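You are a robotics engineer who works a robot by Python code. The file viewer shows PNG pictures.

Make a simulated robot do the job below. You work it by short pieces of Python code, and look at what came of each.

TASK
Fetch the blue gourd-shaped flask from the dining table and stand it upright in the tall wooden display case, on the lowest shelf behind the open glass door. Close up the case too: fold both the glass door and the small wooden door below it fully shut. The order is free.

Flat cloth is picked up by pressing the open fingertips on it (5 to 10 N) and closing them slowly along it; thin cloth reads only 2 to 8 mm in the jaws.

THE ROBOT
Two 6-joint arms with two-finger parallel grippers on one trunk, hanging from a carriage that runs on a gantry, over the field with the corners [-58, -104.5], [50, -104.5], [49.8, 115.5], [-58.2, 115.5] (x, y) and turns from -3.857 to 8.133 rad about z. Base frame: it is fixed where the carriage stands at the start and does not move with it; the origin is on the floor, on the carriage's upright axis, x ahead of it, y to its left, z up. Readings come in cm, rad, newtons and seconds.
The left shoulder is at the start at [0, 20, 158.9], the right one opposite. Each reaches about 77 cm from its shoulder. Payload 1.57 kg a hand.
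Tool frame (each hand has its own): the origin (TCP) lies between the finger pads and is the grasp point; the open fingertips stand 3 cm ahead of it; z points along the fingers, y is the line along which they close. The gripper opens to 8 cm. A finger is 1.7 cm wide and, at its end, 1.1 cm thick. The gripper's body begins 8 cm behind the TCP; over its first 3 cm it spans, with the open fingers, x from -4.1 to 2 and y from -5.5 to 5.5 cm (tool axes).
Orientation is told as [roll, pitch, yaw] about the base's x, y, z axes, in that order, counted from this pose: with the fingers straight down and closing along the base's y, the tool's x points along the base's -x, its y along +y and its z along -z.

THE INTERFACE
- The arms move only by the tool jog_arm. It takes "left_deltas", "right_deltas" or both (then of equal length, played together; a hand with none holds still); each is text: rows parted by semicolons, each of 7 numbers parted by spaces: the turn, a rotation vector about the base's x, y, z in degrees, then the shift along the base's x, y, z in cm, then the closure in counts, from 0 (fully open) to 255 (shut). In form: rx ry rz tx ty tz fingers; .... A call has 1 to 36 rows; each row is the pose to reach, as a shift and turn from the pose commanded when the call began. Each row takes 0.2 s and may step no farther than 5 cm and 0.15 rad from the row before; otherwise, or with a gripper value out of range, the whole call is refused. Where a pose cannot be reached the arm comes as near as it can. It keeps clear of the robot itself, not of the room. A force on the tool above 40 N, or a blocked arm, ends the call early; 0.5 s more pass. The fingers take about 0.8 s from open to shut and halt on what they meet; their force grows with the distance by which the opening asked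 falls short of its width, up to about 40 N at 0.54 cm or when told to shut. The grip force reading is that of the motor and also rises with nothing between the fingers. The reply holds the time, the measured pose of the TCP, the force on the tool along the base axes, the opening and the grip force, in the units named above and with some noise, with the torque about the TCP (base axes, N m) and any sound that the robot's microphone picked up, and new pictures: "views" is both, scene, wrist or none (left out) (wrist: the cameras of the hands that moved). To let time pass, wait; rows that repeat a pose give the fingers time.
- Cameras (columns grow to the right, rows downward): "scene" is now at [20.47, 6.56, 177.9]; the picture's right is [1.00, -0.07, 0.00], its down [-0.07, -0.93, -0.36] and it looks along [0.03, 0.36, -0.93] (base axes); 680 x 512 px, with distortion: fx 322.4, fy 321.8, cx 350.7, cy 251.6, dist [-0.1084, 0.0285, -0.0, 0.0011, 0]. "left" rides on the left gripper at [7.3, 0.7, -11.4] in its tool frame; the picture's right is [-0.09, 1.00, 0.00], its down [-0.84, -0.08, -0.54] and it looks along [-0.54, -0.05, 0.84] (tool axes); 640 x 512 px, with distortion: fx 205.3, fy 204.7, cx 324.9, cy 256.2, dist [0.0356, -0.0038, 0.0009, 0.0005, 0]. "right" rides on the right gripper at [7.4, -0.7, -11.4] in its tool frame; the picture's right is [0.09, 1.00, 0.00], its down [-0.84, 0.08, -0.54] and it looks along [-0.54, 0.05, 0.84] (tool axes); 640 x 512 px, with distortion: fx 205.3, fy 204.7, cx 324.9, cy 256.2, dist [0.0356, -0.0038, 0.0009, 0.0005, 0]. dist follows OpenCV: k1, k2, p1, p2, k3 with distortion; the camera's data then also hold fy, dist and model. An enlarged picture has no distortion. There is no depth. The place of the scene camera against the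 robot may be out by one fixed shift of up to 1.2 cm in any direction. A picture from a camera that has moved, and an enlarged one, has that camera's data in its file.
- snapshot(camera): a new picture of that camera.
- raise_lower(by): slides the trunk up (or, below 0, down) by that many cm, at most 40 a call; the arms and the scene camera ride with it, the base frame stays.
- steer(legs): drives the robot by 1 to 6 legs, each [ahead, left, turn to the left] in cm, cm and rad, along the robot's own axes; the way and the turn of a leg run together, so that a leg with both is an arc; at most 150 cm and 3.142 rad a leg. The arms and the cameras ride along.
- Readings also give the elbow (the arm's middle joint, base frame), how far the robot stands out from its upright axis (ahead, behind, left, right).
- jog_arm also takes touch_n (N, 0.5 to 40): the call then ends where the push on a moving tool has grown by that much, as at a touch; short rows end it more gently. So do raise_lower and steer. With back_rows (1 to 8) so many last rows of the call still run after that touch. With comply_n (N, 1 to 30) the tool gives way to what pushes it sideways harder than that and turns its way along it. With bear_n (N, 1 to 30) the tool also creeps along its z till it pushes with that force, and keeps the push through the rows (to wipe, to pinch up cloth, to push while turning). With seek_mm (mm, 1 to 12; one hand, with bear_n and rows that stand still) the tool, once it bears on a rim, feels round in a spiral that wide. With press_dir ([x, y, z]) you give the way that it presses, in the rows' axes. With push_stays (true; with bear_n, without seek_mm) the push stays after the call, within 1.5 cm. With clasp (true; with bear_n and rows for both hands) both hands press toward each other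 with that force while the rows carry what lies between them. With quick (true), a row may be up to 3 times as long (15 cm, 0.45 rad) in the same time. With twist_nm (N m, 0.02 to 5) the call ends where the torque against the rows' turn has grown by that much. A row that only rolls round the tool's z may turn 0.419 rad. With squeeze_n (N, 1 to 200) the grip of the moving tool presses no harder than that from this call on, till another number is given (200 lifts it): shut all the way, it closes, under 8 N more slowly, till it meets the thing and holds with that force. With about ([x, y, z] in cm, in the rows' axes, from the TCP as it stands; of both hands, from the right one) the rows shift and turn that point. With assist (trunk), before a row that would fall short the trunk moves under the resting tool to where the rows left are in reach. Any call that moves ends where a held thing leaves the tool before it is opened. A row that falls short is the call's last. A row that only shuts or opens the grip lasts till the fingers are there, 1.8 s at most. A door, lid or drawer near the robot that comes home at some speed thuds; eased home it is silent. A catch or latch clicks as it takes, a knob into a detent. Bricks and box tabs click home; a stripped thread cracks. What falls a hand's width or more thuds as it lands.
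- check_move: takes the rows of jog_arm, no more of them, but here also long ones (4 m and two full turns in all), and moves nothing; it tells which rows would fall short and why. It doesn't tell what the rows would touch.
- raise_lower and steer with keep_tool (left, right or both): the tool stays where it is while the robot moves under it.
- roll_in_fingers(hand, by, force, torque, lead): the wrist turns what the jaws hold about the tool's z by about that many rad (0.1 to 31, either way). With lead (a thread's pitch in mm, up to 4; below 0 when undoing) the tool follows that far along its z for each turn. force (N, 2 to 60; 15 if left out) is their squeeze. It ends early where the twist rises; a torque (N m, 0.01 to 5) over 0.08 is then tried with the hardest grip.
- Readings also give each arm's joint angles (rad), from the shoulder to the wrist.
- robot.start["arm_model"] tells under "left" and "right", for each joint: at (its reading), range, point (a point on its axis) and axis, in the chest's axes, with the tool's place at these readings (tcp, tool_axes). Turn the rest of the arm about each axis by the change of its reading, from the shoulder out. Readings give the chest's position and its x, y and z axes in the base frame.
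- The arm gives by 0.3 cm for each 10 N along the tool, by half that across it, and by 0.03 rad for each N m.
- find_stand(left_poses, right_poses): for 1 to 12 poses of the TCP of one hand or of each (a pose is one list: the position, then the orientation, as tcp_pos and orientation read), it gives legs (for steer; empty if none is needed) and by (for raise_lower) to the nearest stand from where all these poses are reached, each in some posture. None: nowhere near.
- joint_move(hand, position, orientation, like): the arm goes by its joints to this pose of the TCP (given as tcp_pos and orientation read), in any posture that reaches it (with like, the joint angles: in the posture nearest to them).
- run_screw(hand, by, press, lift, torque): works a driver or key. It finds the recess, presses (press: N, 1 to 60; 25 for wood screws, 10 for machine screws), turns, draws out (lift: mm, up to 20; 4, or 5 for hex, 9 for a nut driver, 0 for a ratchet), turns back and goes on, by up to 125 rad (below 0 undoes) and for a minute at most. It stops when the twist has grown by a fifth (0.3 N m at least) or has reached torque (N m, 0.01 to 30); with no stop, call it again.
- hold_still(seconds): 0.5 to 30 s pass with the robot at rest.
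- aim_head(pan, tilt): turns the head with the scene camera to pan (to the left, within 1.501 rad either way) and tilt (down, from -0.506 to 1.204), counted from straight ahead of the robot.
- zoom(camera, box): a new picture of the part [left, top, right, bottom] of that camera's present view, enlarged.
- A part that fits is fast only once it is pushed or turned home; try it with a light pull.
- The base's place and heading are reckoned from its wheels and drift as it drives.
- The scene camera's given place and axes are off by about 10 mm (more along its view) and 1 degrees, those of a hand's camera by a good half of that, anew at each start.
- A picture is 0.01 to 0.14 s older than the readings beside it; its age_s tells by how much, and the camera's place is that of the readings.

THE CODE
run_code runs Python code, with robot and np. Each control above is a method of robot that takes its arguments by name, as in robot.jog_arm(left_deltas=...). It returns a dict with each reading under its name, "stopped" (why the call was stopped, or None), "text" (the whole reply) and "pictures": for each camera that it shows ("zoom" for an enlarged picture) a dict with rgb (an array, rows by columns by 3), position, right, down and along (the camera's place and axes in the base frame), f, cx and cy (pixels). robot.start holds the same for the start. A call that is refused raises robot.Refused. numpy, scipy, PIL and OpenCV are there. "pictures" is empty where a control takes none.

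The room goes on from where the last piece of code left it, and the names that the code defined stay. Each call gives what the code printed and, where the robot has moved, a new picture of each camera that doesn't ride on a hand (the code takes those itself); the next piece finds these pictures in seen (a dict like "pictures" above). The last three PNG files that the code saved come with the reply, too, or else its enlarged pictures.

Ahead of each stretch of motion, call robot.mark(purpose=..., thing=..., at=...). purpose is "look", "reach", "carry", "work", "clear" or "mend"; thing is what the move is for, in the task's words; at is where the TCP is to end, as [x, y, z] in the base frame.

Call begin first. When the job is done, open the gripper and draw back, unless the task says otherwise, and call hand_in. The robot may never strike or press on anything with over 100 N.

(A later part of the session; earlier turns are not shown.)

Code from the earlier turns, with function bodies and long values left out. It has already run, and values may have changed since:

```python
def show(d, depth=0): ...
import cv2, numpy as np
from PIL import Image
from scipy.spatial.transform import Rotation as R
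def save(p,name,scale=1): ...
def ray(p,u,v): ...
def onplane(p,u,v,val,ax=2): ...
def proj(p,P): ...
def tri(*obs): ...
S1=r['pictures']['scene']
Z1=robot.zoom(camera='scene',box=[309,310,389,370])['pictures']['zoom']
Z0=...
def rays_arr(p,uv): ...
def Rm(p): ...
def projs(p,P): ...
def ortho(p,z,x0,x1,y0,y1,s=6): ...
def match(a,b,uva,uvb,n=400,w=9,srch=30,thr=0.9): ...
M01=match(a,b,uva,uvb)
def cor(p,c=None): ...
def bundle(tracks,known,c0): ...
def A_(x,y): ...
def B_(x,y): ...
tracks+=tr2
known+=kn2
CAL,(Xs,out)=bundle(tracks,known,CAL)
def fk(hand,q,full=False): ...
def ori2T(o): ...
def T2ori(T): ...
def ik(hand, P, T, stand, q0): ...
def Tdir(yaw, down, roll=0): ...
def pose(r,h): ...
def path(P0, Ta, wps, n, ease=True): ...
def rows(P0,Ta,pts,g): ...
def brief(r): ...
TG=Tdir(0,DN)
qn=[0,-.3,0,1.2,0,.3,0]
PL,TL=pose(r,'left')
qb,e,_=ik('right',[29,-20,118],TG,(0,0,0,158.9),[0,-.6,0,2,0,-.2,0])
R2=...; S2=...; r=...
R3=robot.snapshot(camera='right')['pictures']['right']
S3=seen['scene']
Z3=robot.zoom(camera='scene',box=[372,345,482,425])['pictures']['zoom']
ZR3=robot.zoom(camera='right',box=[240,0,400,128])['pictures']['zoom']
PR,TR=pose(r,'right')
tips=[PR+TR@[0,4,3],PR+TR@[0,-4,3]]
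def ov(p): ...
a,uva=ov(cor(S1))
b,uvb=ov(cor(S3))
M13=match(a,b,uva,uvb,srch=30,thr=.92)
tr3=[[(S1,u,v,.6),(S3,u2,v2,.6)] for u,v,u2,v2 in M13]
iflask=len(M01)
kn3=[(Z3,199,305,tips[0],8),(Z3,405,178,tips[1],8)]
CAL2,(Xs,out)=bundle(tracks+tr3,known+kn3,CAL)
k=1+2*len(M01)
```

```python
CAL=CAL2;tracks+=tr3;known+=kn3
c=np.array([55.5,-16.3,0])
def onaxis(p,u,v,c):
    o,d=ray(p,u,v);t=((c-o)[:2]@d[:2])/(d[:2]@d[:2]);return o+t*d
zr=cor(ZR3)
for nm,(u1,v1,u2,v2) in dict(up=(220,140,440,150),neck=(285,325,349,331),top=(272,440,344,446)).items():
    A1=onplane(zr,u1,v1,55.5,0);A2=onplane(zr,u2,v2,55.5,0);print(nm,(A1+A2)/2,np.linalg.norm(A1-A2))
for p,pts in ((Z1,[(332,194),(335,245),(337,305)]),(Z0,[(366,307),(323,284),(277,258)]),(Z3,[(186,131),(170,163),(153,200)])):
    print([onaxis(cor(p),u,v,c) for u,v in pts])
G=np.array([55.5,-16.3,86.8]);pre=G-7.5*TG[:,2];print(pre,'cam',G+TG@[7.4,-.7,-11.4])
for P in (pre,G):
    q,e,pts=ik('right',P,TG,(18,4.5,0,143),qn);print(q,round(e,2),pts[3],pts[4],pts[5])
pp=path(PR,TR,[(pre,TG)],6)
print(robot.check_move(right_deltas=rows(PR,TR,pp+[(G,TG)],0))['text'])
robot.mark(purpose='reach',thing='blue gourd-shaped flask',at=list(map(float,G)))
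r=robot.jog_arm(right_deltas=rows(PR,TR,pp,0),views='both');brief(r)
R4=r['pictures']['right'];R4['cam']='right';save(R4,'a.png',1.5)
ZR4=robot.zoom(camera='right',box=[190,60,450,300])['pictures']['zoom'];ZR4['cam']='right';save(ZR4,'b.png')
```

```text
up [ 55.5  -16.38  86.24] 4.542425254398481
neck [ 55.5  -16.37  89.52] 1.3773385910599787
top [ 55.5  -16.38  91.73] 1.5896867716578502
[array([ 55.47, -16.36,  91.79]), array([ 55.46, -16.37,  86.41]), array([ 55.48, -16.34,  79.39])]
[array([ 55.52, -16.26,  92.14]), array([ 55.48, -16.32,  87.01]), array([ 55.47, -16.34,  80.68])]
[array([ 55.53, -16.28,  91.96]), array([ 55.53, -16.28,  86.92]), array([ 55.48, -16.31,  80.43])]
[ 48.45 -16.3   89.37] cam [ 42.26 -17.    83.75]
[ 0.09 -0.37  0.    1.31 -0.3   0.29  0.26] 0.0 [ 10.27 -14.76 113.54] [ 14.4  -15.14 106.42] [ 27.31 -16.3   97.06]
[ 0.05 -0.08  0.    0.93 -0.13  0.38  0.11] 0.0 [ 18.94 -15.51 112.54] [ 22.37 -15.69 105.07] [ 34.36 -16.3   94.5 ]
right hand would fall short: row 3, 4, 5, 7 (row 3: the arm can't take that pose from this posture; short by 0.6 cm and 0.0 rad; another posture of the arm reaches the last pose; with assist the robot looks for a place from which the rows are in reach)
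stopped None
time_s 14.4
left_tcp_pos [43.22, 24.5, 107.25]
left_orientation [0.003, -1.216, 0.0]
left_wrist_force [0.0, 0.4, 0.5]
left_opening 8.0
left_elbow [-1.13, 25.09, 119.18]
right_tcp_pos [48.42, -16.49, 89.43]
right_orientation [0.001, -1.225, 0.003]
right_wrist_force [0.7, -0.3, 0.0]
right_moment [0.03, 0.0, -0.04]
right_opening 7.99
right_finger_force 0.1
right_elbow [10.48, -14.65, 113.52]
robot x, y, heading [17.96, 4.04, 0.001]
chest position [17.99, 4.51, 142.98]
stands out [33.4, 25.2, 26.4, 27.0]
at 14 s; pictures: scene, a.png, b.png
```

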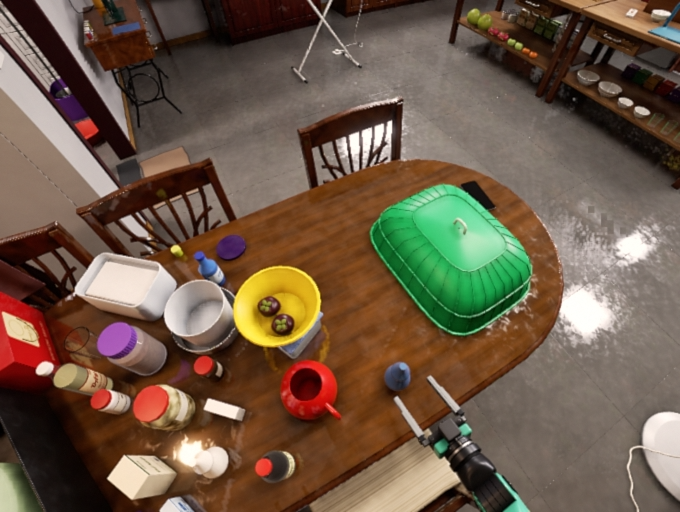

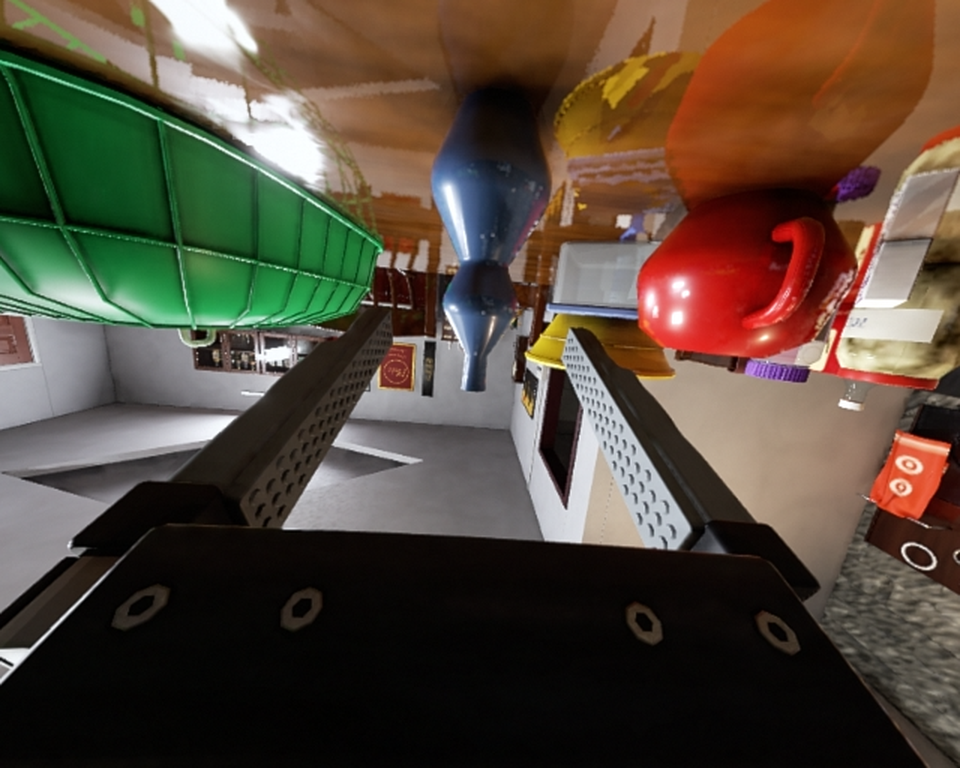

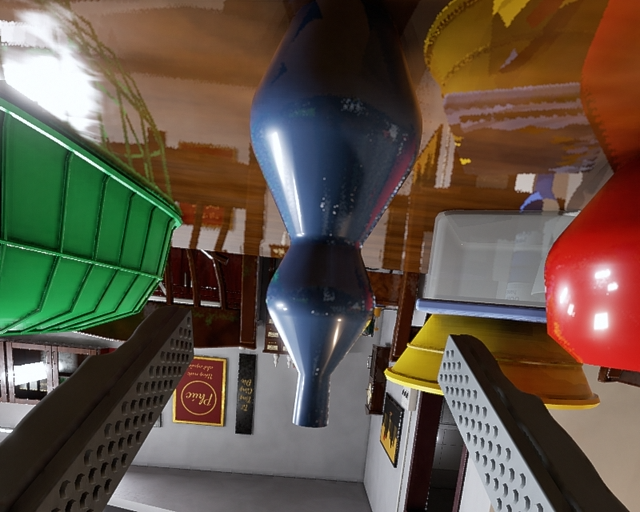

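```python
zr=cor(ZR4)
print(tri((cor(ZR3),308,443),(zr,310,424),(cor(Z3),186,131)),tri((cor(ZR3),308,443),(zr,310,424)))
for nm,(u1,v1,u2,v2) in dict(low=(251,128,421,140),waist=(290,241,361,246),up=(266,297,373,305),neck=(299,372,331,374),top=(293,423,328,425)).items():
    A1=onplane(zr,u1,v1,55.5,0);A2=onplane(zr,u2,v2,55.5,0);print(nm,(A1+A2)/2,np.linalg.norm(A1-A2))
r4=cor(R4);print('base',onplane(r4,462/1.5,103/1.5,55.5,0),onplane(r4,530/1.5,107/1.5,55.5,0),onplane(r4,497/1.5,86/1.5,53.8,0))
PR,TR=pose(r,'right')
print(projs(zr,[PR+TR@[0,4,3],PR+TR@[0,-4,3]]))
G=np.array([55.4,-16.4,86.7]);pp=path(PR,TR,[(G,TG)],5)
print(robot.check_move(right_deltas=rows(PR,TR,pp,0))['text'])
```

```text
(array([ 55.56, -16.39,  91.72]), [0.02, 0.06, 0.05]) (array([ 55.51, -16.41,  91.73]), [0.04, 0.04])
low [ 55.5  -16.38  79.98] 6.677498957374793
waist [ 55.5  -16.45  84.05] 2.9285933042486554
up [ 55.5  -16.48  86.36] 4.534124842413275
neck [ 55.5  -16.42  89.42] 1.4033259996247838
top [ 55.5  -16.43  91.73] 1.573789350557474
base [ 55.5  -18.32  76.29] [ 55.5  -14.74  76.06] [ 53.8  -16.58  76.37]
[[432.09 370.07]
 [197.54 348.7 ]]
every row is in reach
at 14 s; pictures: scene
```

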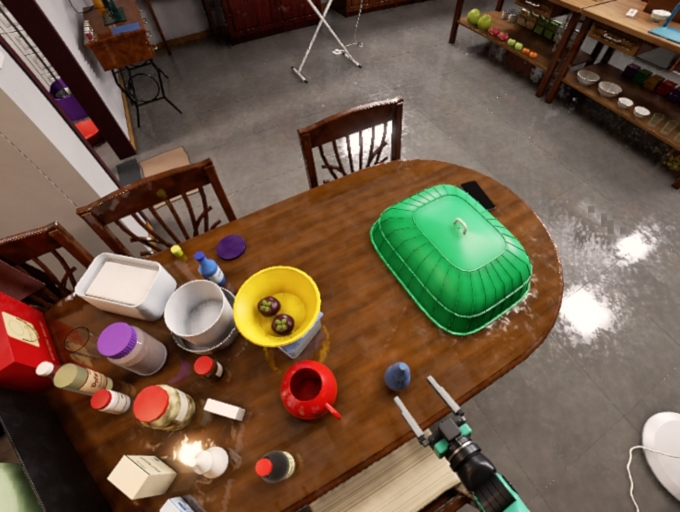

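```python
G=np.array([55.6,-16.4,86.5]);pp=path(PR,TR,[(G,TG)],5)
r=robot.jog_arm(right_deltas=rows(PR,TR,pp,0),views='wrist',touch_n=6);brief(r)
R5=r['pictures']['right'];R5['cam']='right';save(R5,'a.png',1.5)
Z5=robot.zoom(camera='scene',box=[360,340,460,420])['pictures']['zoom'];save(Z5,'b.png')
```

```text
stopped None
time_s 18.1
left_tcp_pos [43.3, 24.37, 107.0]
left_orientation [0.003, -1.216, 0.0]
left_wrist_force [-0.2, 0.2, -0.6]
left_opening 8.0
left_elbow [-1.13, 25.09, 119.18]
right_tcp_pos [55.35, -16.19, 86.29]
right_orientation [0.008, -1.217, -0.014]
right_wrist_force [-1.1, -0.5, -0.3]
right_moment [-0.02, -0.01, -0.02]
right_opening 7.99
right_finger_force 0.1
right_elbow [19.39, -15.51, 112.87]
robot x, y, heading [17.96, 4.04, 0.001]
chest position [17.99, 4.51, 142.98]
stands out [40.5, 25.2, 26.4, 26.6]
at 18 s; pictures: scene, a.png, b.png
```

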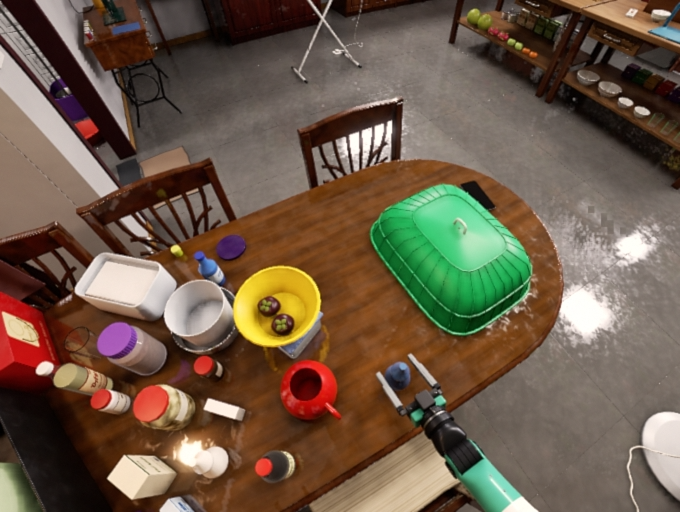

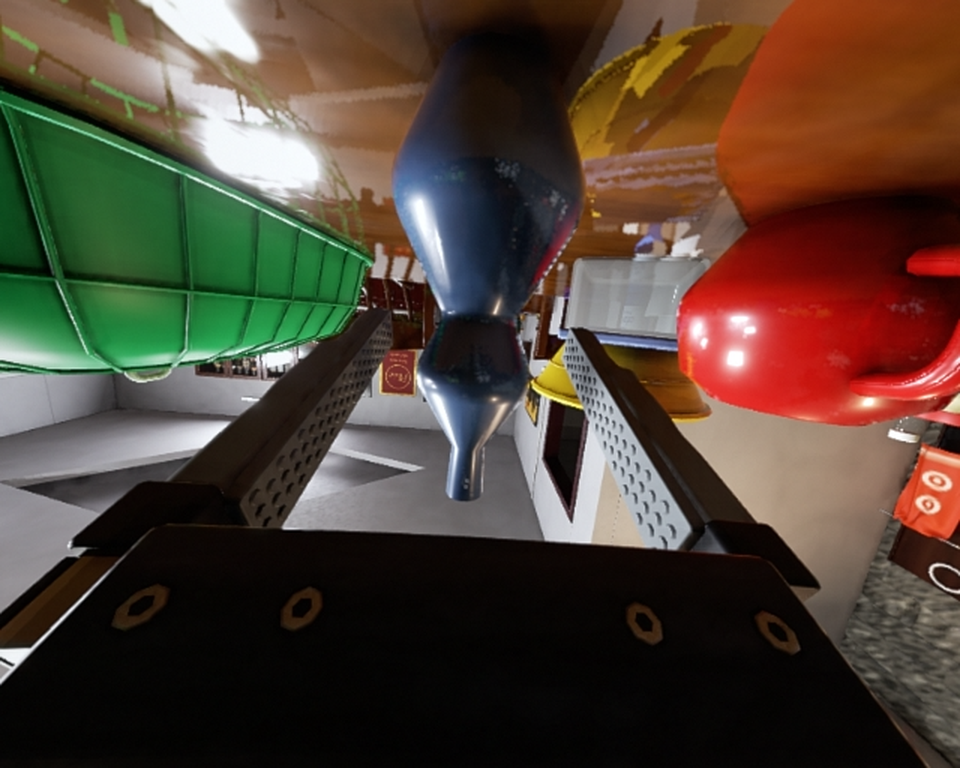

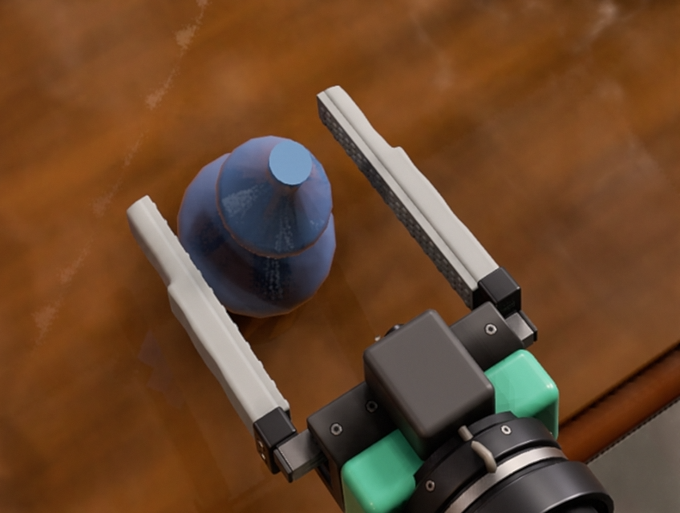

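```python
ZR5=robot.zoom(camera='right',box=[215,190,425,358])['pictures']['zoom'];ZR5['cam']='right';save(ZR5,'a.png',2)
PR,TR=pose(r,'right')
print(projs(cor(ZR5),[PR+TR@[x,y,z] for x,y,z in [(0,4,3),(0,-4,3),(0,4,0),(0,-4,0),(0,0,0)]])*2, projs(cor(ZR5),[[55.5,-16.43,86.36],[55.5,-16.43,91.73]])*2,ZR5['f']*2,ZR5['cx']*2,ZR5['cy']*2)
```

```text
[[ 979.31  265.35]
 [ 313.31  204.8 ]
 [1041.16  397.38]
 [ 240.51  329.1 ]
 [ 647.85  363.84]] [[623.33 365.93]
 [583.02 845.18]] 1257.0 669.6 405.0
at 18 s; pictures: a.png
```

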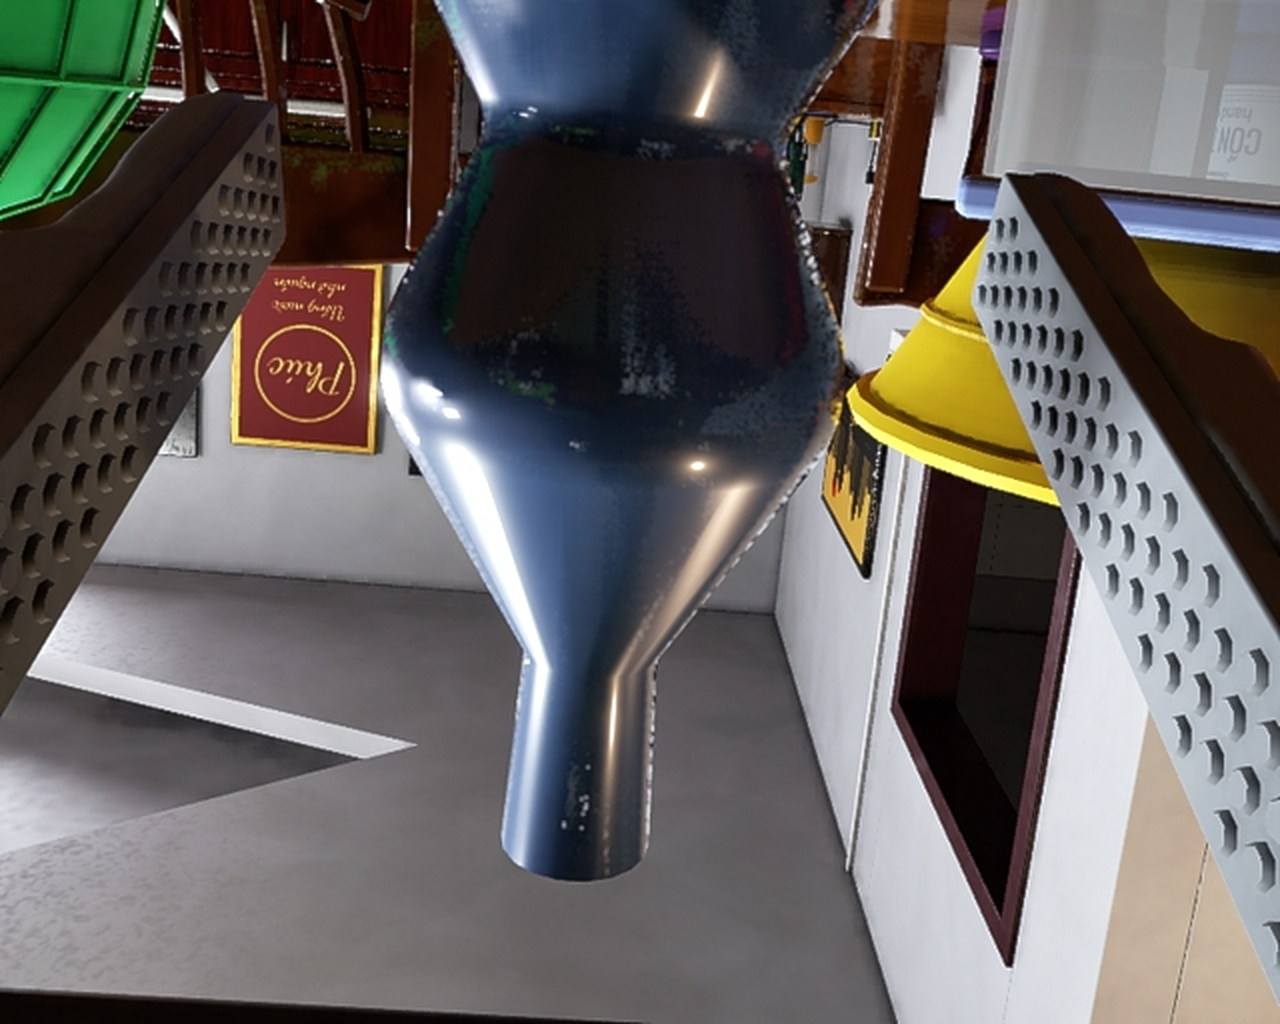

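```python
robot.mark(purpose='reach',thing='blue gourd-shaped flask',at=[55.4,-16.3,86.8])
r=robot.jog_arm(right_deltas='0 0 0 0 -0.1 0.5 60; 0 0 0 0 -0.1 0.5 255; 0 0 0 0 -0.1 0.5 255',squeeze_n=20,views='wrist');print(r['text'])
R6=r['pictures']['right'];R6['cam']='right';save(R6,'a.png',1.5)
```

```text
time_s: 20.0
left_tcp_pos: [43.31, 24.36, 107.0]
left_orientation: [0.003, -1.216, 0.0]
left_wrist_force: [0.2, 0.3, 0.0]
left_mean force: [0.45, 0.07, 0.0]
left_moment: [0.0, 0.02, 0.02]
left_opening: 8.0
left_finger_force: 0.1
left_joint angles: [-0.026, -0.794, 0.0, 2.316, -0.087, -0.307, 0.093]
left_elbow: [-1.13, 25.09, 119.18]
right_tcp_pos: [55.45, -16.32, 86.92]
right_orientation: [0.01, -1.217, -0.016]
right_wrist_force: [-0.9, 0.0, 0.7]
right_mean force: [-0.05, -0.09, 0.63]
right_moment: [0.02, 0.0, -0.02]
right_opening: 4.45
right_finger_force: 18.3
right_joint angles: [0.054, -0.089, 0.0, 0.953, -0.131, 0.354, 0.11]
right_elbow: [18.48, -15.66, 112.65]
right joints allow a turn about the tool's z of: [2.967, -3.142]
trunk travel left (down, up): [-42.9, 20.7]
robot x, y, heading: [17.96, 4.04, 0.001]
stands out: [40.6, 25.2, 26.4, 26.6]
chest position: [17.99, 4.51, 142.98]
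chest axes: [[1.0, 0.0, 0.0], [0.0, 1.0, -0.0001], [0.0, 0.0001, 1.0]]
head pan, tilt: [-0.499, 0.998]
at 20 s; pictures: scene, a.png
```

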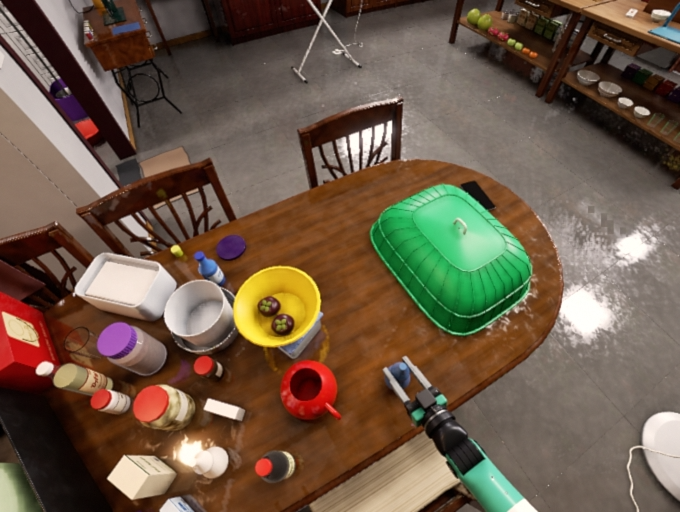

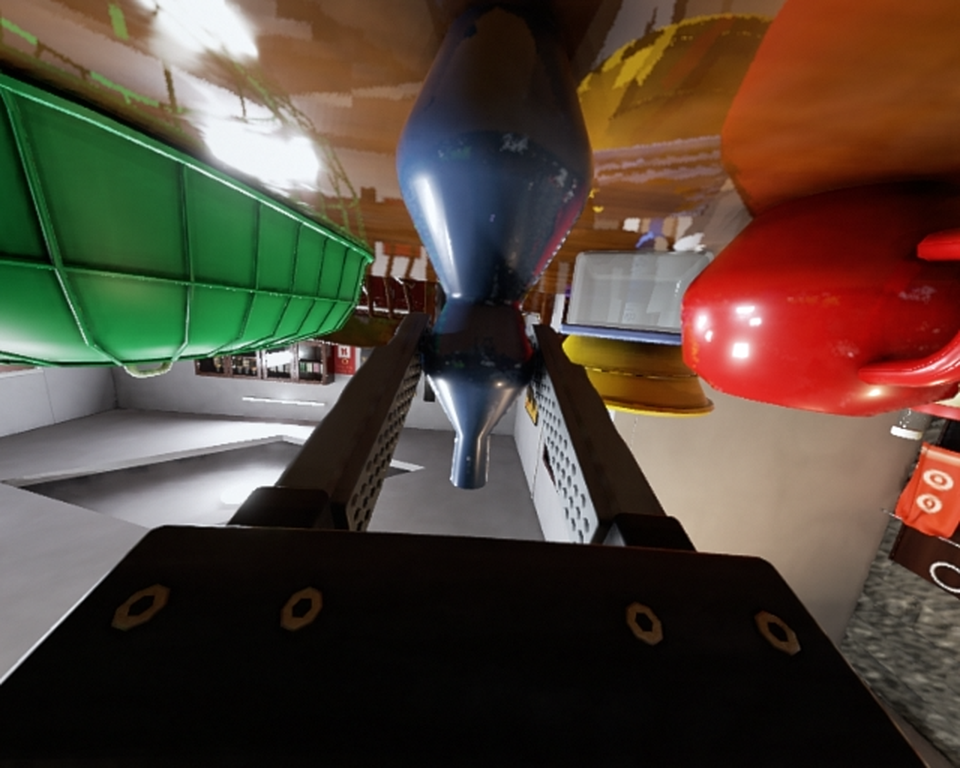

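```python
print('chair top',tri((cor(R2),288/1.5,229/1.5),(cor(R3),301/1.5,289/1.5),(cor(S1),735/2,229/2)),tri((cor(R2),440/1.5,246/1.5),(cor(R3),436/1.5,309/1.5),(cor(S1),555/2,287/2)))
PG,TGr=pose(r,'right');F0=np.array(r['right_mean force'])
PR,TR=np.array([55.6,-16.5,87.0]),TG   # commanded
pp=path(PR,TR,[([55.2,-15.7,92],TG),([53,-15.45,101],TG),([47,-15.45,113],TG)],11)
ck=robot.check_move(right_deltas=rows(PR,TR,pp,255));print(ck['text'])
if 'every row' in ck['text']:
    robot.mark(purpose='carry',thing='blue gourd-shaped flask',at=[47,-15.45,113])
    r=robot.jog_arm(right_deltas=rows(PR,TR,pp,255),views='wrist');print(r['text'])
    R7=r['pictures']['right'];R7['cam']='right';save(R7,'a.png',1.5)
```

```text
chair top (array([137.38, -71.49,  97.19]), [1.36, 1.48, 0.25]) (array([136.58, -28.38,  98.16]), [1.62, 1.18, 0.52])
every row is in reach
time_s: 23.0
left_tcp_pos: [43.3, 24.37, 107.0]
left_orientation: [0.003, -1.216, 0.0]
left_wrist_force: [0.6, -0.5, 0.7]
left_moment: [0.01, -0.02, 0.01]
left_opening: 8.0
left_finger_force: 0.1
left_joint angles: [-0.026, -0.794, 0.0, 2.316, -0.087, -0.307, 0.093]
left_elbow: [-1.13, 25.09, 119.18]
right_tcp_pos: [46.98, -15.36, 112.71]
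right_orientation: [0.005, -1.218, -0.01]
right_wrist_force: [-0.1, -0.3, -1.1]
right_moment: [0.02, 0.01, 0.0]
right_opening: 4.45
right_finger_force: 18.3
right_joint angles: [-0.021, -0.653, 0.0, 2.515, -0.042, -0.642, 0.045]
right_elbow: [2.37, -15.93, 116.88]
right joints allow a turn about the tool's z of: [2.967, -2.967]
trunk travel left (down, up): [-42.9, 20.7]
robot x, y, heading: [17.96, 4.04, 0.001]
stands out: [32.0, 25.2, 26.4, 26.4]
chest position: [17.99, 4.52, 142.97]
chest axes: [[1.0, 0.0, -0.0001], [0.0, 1.0, 0.0001], [0.0001, -0.0001, 1.0]]
head pan, tilt: [-0.499, 0.998]
at 23 s; pictures: scene, a.png
```

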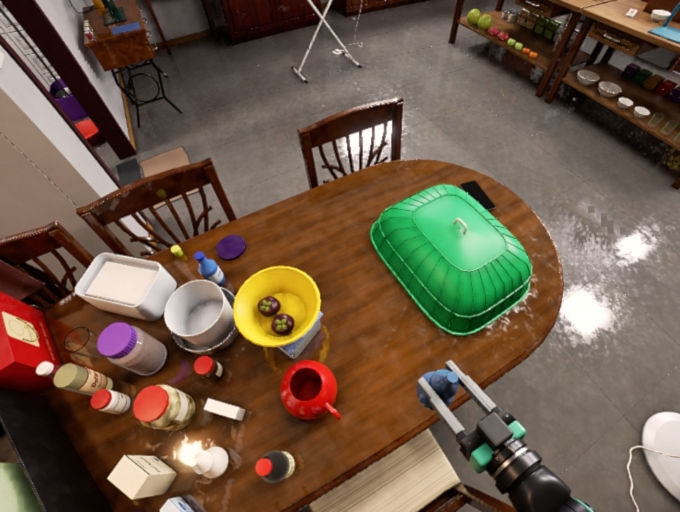

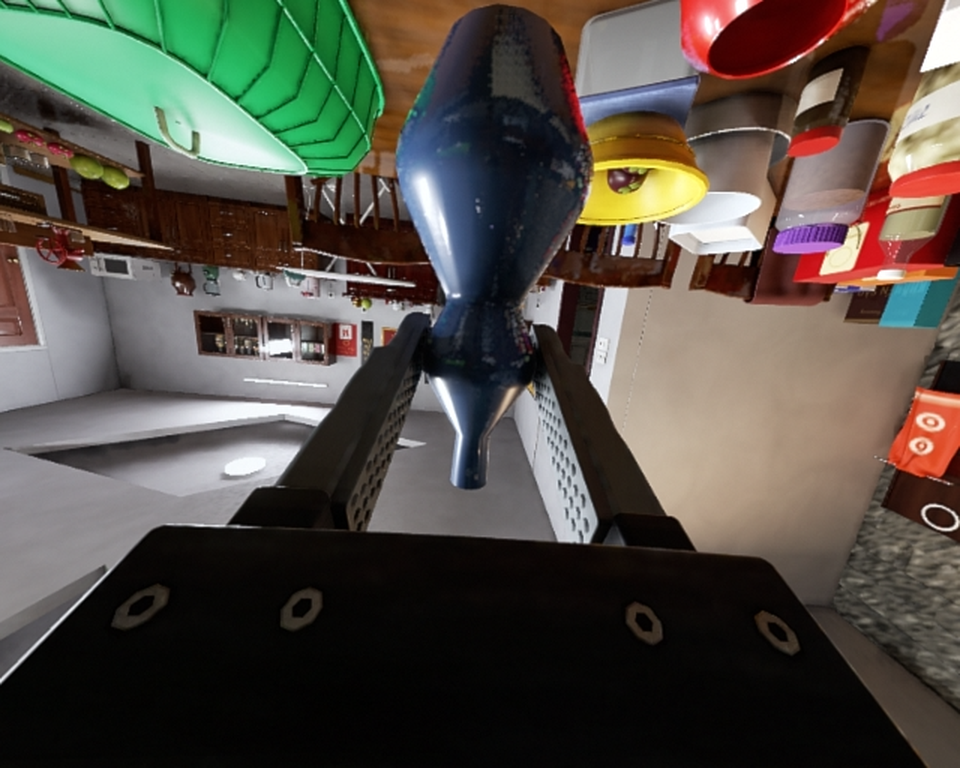

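```python
def leg(h,dx,dy,th):
    d=R.from_euler('z',-h).as_matrix()[:2,:2]@[dx,dy]
    if abs(th)<1e-4: return [float(d[0]),float(d[1]),0.]
    V=np.array([[np.sin(th),-(1-np.cos(th))],[1-np.cos(th),np.sin(th)]])/th
    a=np.linalg.solve(V,d);return [float(a[0]),float(a[1]),float(th)]
legs=[leg(0,-17,24,2.2),leg(2.2,3,62,0.8)];print(legs)
robot.mark(purpose='carry',thing='blue gourd-shaped flask',at=[-22,114,119])
r=robot.raise_lower(by=6);print(r['stopped'])
r=robot.steer(legs=legs);brief(r)
r=robot.aim_head(pan=0.0,tilt=0.55)
def tag(p,cam,r=None):
    p['cam']=cam
    if cam=='scene': p['head']=r['robot x, y, heading'][2]
    return p
S6=tag(r['pictures']['scene'],'scene',r);save(S6,'a.png',2)
L6=tag(robot.snapshot(camera='left')['pictures']['left'],'left');R8=tag(robot.snapshot(camera='right')['pictures']['right'],'right')
def saveflip(p,name,scale=1.5):
    im=Image.fromarray(np.asarray(p['rgb']).astype(np.uint8)[::-1,::-1]);im.resize((int(im.width*scale),int(im.height*scale)),Image.LANCZOS).save(name)
saveflip(L6,'b.png',2);saveflip(R8,'c.png',2)
```

```text
[[16.8822964320295, 32.1367579783113, 2.2], [30.18904412009363, -56.15925177043168, 0.8]]
None
stopped None
time_s 33.2
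left_tcp_pos [-23.74, 74.34, 113.07]
left_orientation [0.004, -1.215, 3.004]
left_wrist_force [-0.5, 0.2, 0.4]
left_opening 8.0
left_elbow [20.24, 67.68, 125.39]
right_tcp_pos [-22.05, 114.27, 118.64]
right_orientation [0.003, -1.219, 2.993]
right_wrist_force [0.1, -1.3, -2.0]
right_moment [-0.01, -0.01, -0.03]
right_opening 4.45
right_finger_force 18.3
right_elbow [22.04, 108.76, 122.88]
robot x, y, heading [3.58, 90.66, 3.002]
chest position [3.79, 90.77, 149.0]
stands out [32.0, 25.3, 26.5, 26.4]
at 35 s; pictures: scene, a.png, b.png, c.png
```

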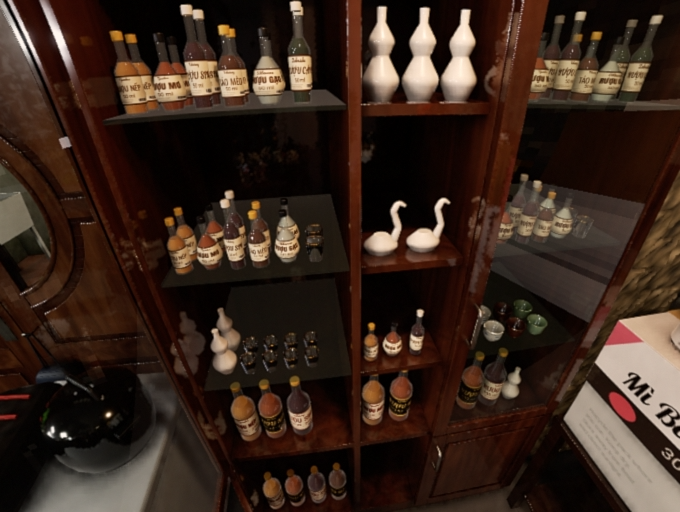

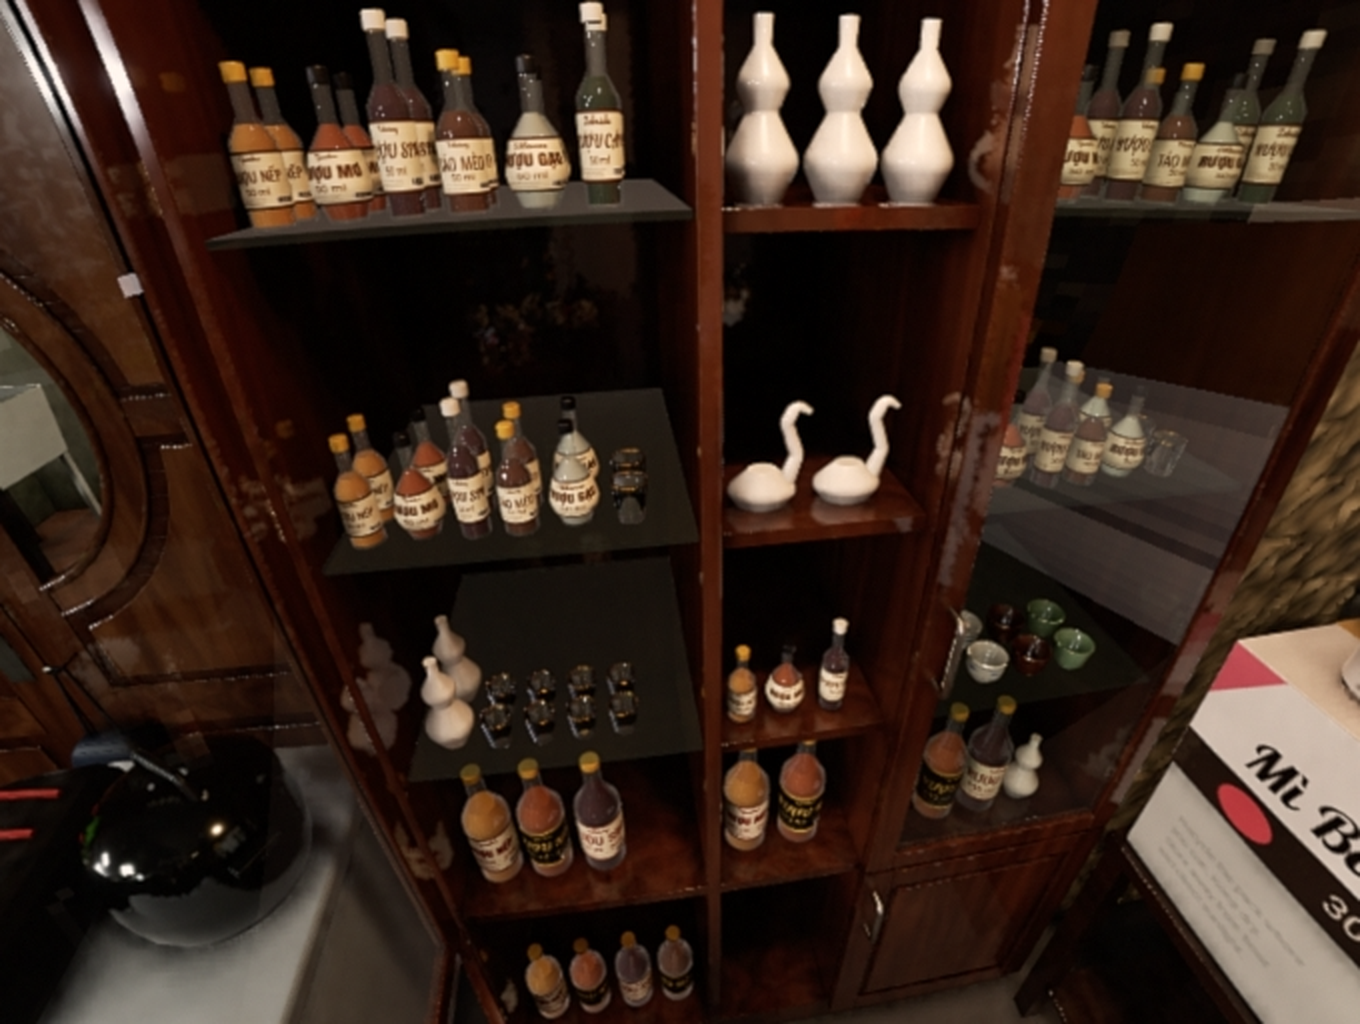

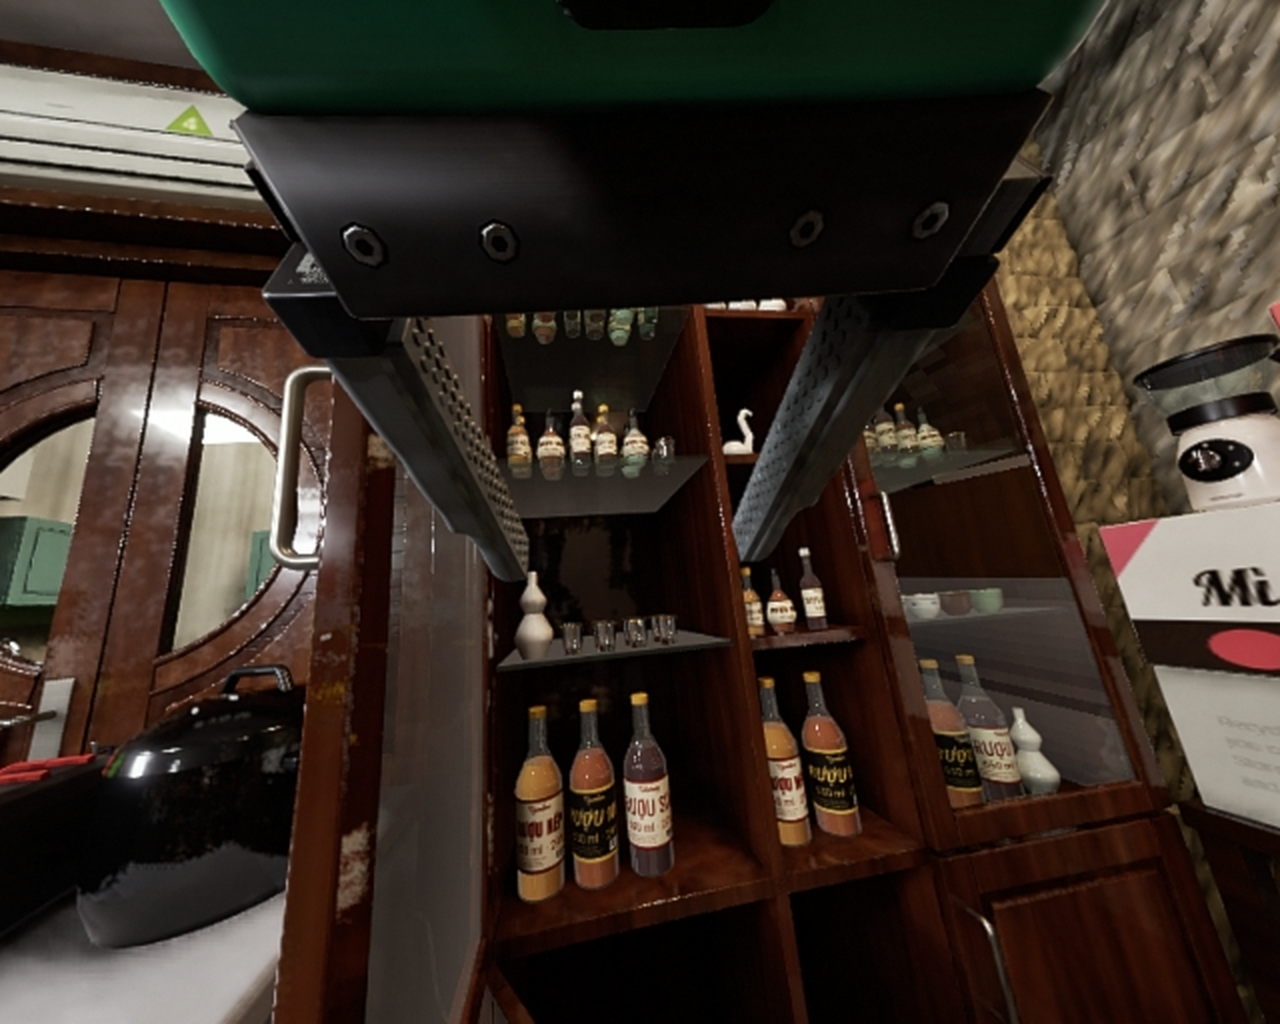

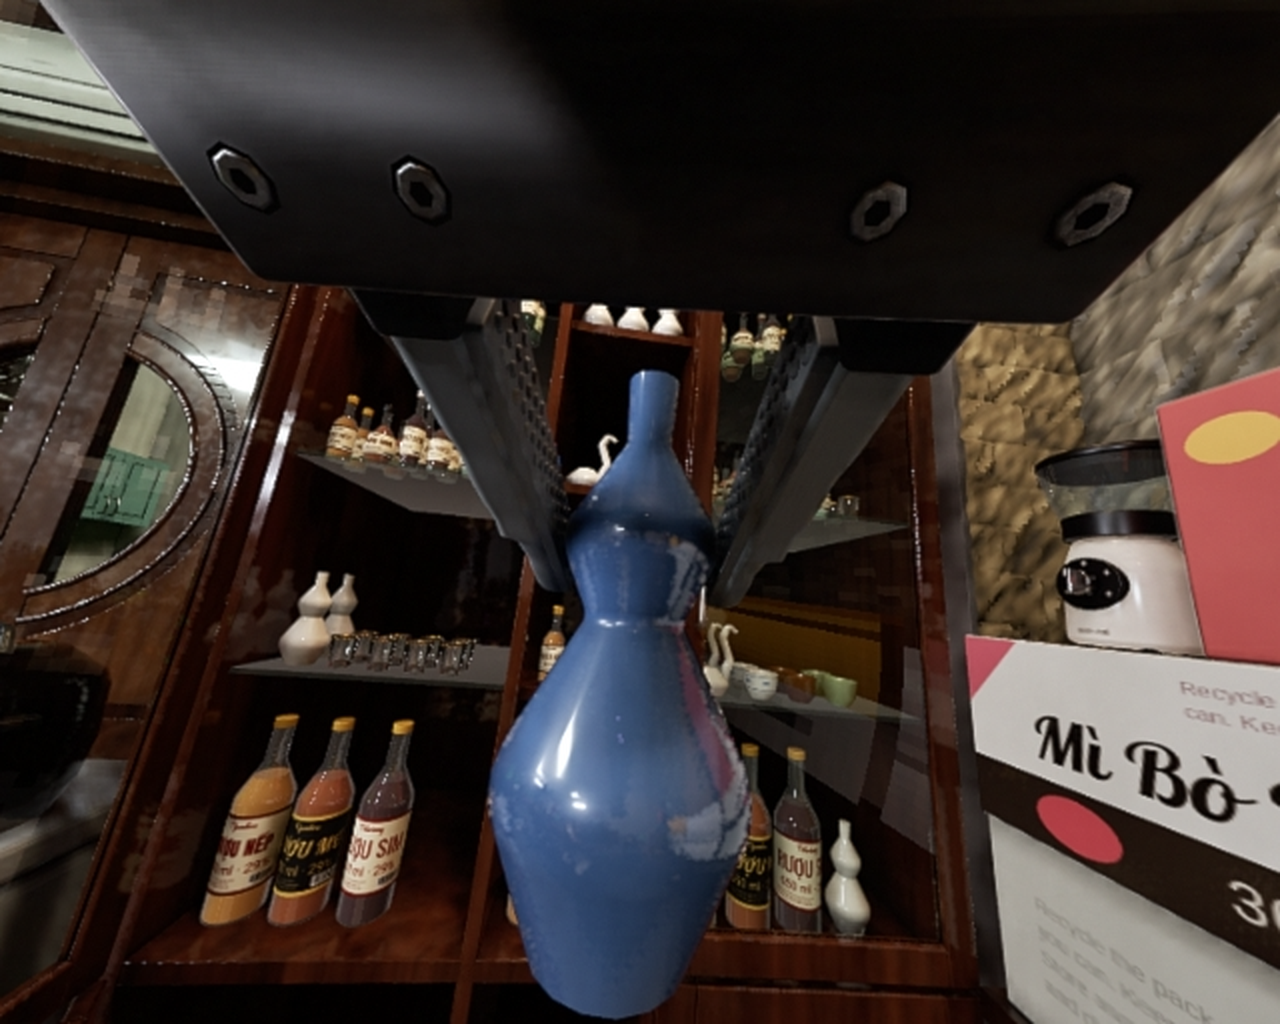

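```python
def zoom(cam,box,name=None,gam=0.7,flip=False,sc=1.5):
    p=tag(robot.zoom(camera=cam,box=box)['pictures']['zoom'],cam,r)
    if name:
        a=(255*(np.asarray(p['rgb'])/255.)**gam).astype(np.uint8)
        if flip: a=a[::-1,::-1]
        im=Image.fromarray(a);im.resize((int(im.width*sc),int(im.height*sc)),Image.LANCZOS).save(name)
    p['flip']=flip;p['sc']=sc
    return p
def px(p,u,v):
    # coordinates in the saved picture -> picture pixel
    u=(u+.5)/p['sc']-.5;v=(v+.5)/p['sc']-.5
    if p['flip']: h,w=p['rgb'].shape[:2];u=w-1-u;v=h-1-v
    return p,u,v
ZS6=zoom('scene',[190,340,400,500],'a.png')
ZL6=zoom('left',[220,5,430,215],'b.png',flip=True)
ZR8=zoom('right',[365,0,615,210],'c.png',flip=True)
```

```text
at 35 s; pictures: a.png, b.png, c.png
```

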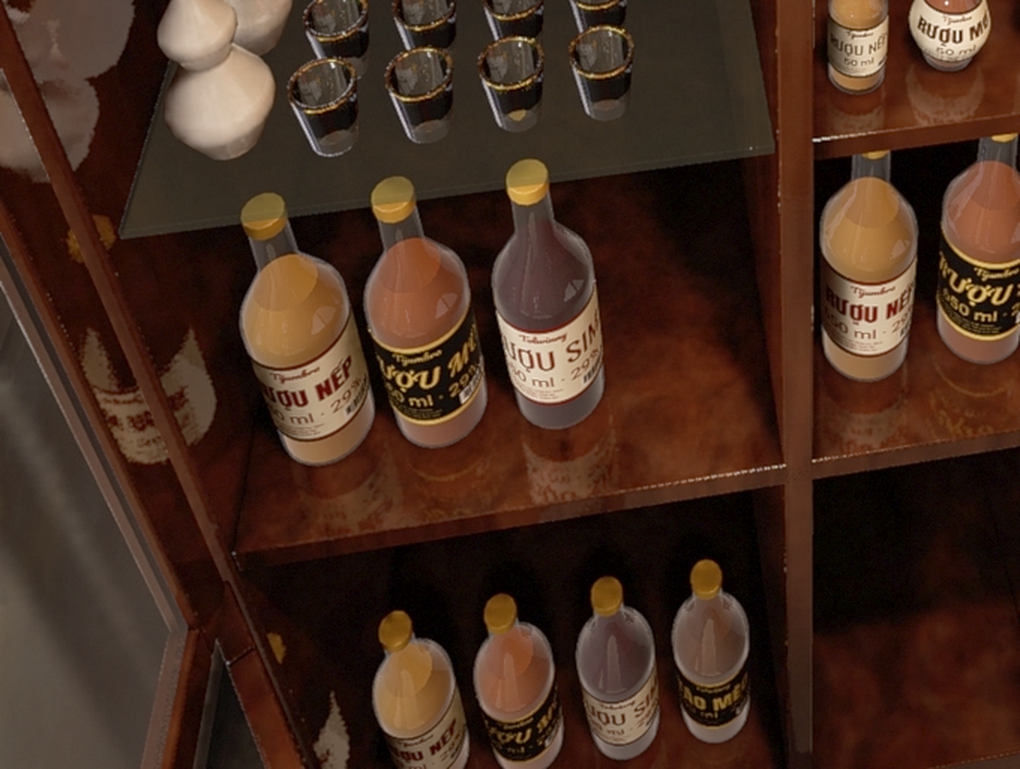

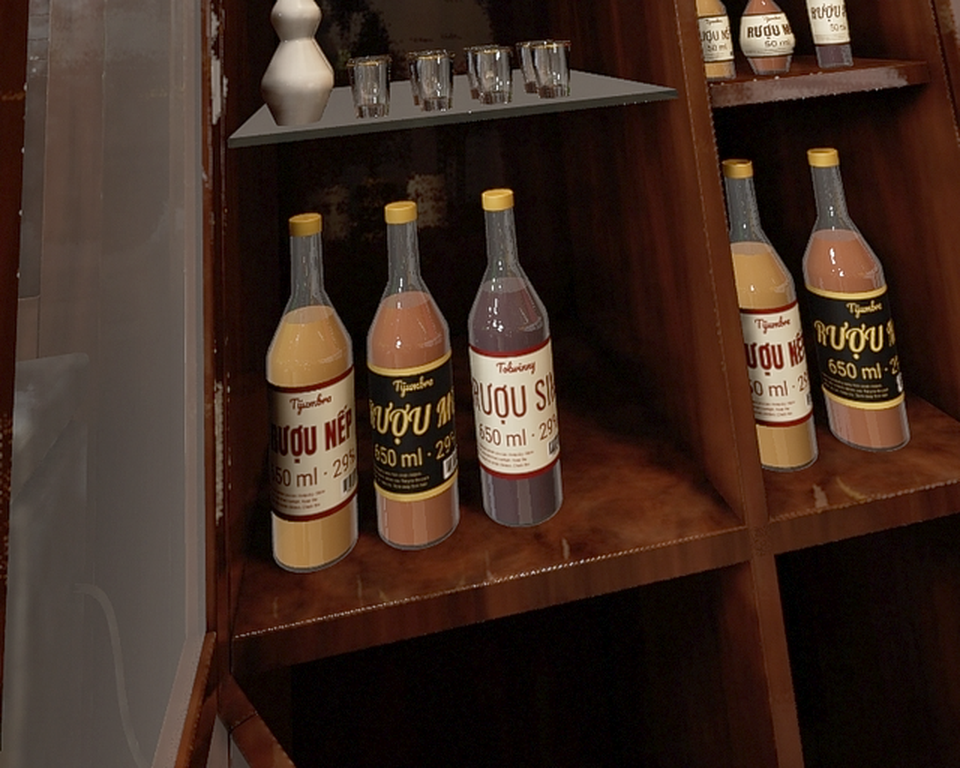

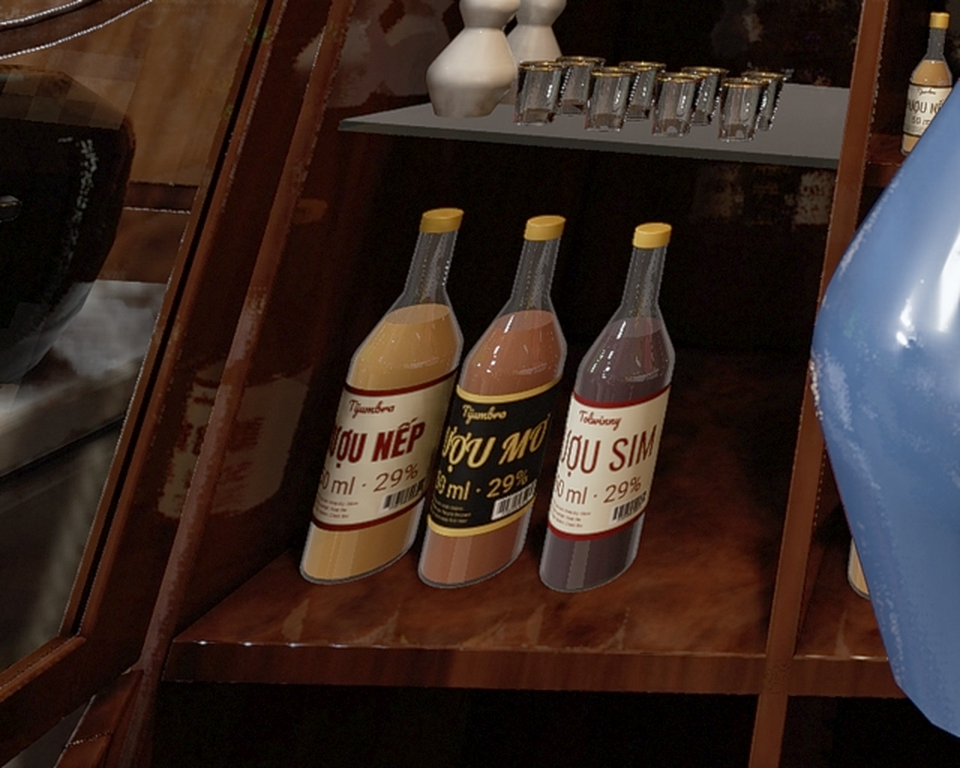

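```python
F={'cap1':[(263,208),(305,217),(443,214)],'cap2':[(393,192),(401,206),(546,220)],'cap3':[(527,174),(497,193),(654,228)],
'glassL':[(120,236),(229,141),(339,123)],'glassR':[(773,151),(677,90),None],'woodL':[(234,553),(233,637),(172,642)],'woodR':[(784,466),(747,527),(766,655)],'divR':[(813,460),(769,521),(793,657)]}
tr4=[]
for k,v in F.items():
    obs=[px(p,*uv) for p,uv in zip((ZS6,ZL6,ZR8),v) if uv]
    tr4.append([o+(1.2,) for o in obs]);print(k,tri(*[(cor(p),u,v) for p,u,v in obs]))
robot.mark(purpose='look',thing='glass door and small wooden door',at=r['right_tcp_pos'])
r=robot.aim_head(pan=0.55,tilt=1.0)
S7=tag(r['pictures']['scene'],'scene',r)
def savg(p,name,sc=2,gam=.7,flip=False):
    a=(255*(np.asarray(p['rgb'])/255.)**gam).astype(np.uint8)
    if flip: a=a[::-1,::-1]
    im=Image.fromarray(a);im.resize((int(im.width*sc),int(im.height*sc)),Image.LANCZOS).save(name);p['sc']=sc;p['flip']=flip
savg(S7,'a.png')
```

```text
cap1 (array([-90.34,  67.15,  93.31]), [0.45, 0.51, 0.32])
cap2 (array([-90.19,  75.93,  93.33]), [0.53, 0.59, 0.24])
cap3 (array([-90.25,  85.18,  93.3 ]), [0.62, 0.6, 0.25])
glassL (array([-83.23,  61.56, 101.58]), [0.38, 0.43, 0.25])
glassR (array([-82.66, 101.57, 102.01]), [0.65, 0.65])
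woodL (array([-81.69,  61.41,  67.24]), [0.47, 0.55, 0.39])
woodR (array([-81.4 , 101.95,  67.38]), [0.87, 0.77, 0.26])
divR (array([-81.49, 104.04,  67.33]), [0.76, 0.72, 0.35])
at 36 s; pictures: scene, a.png
```

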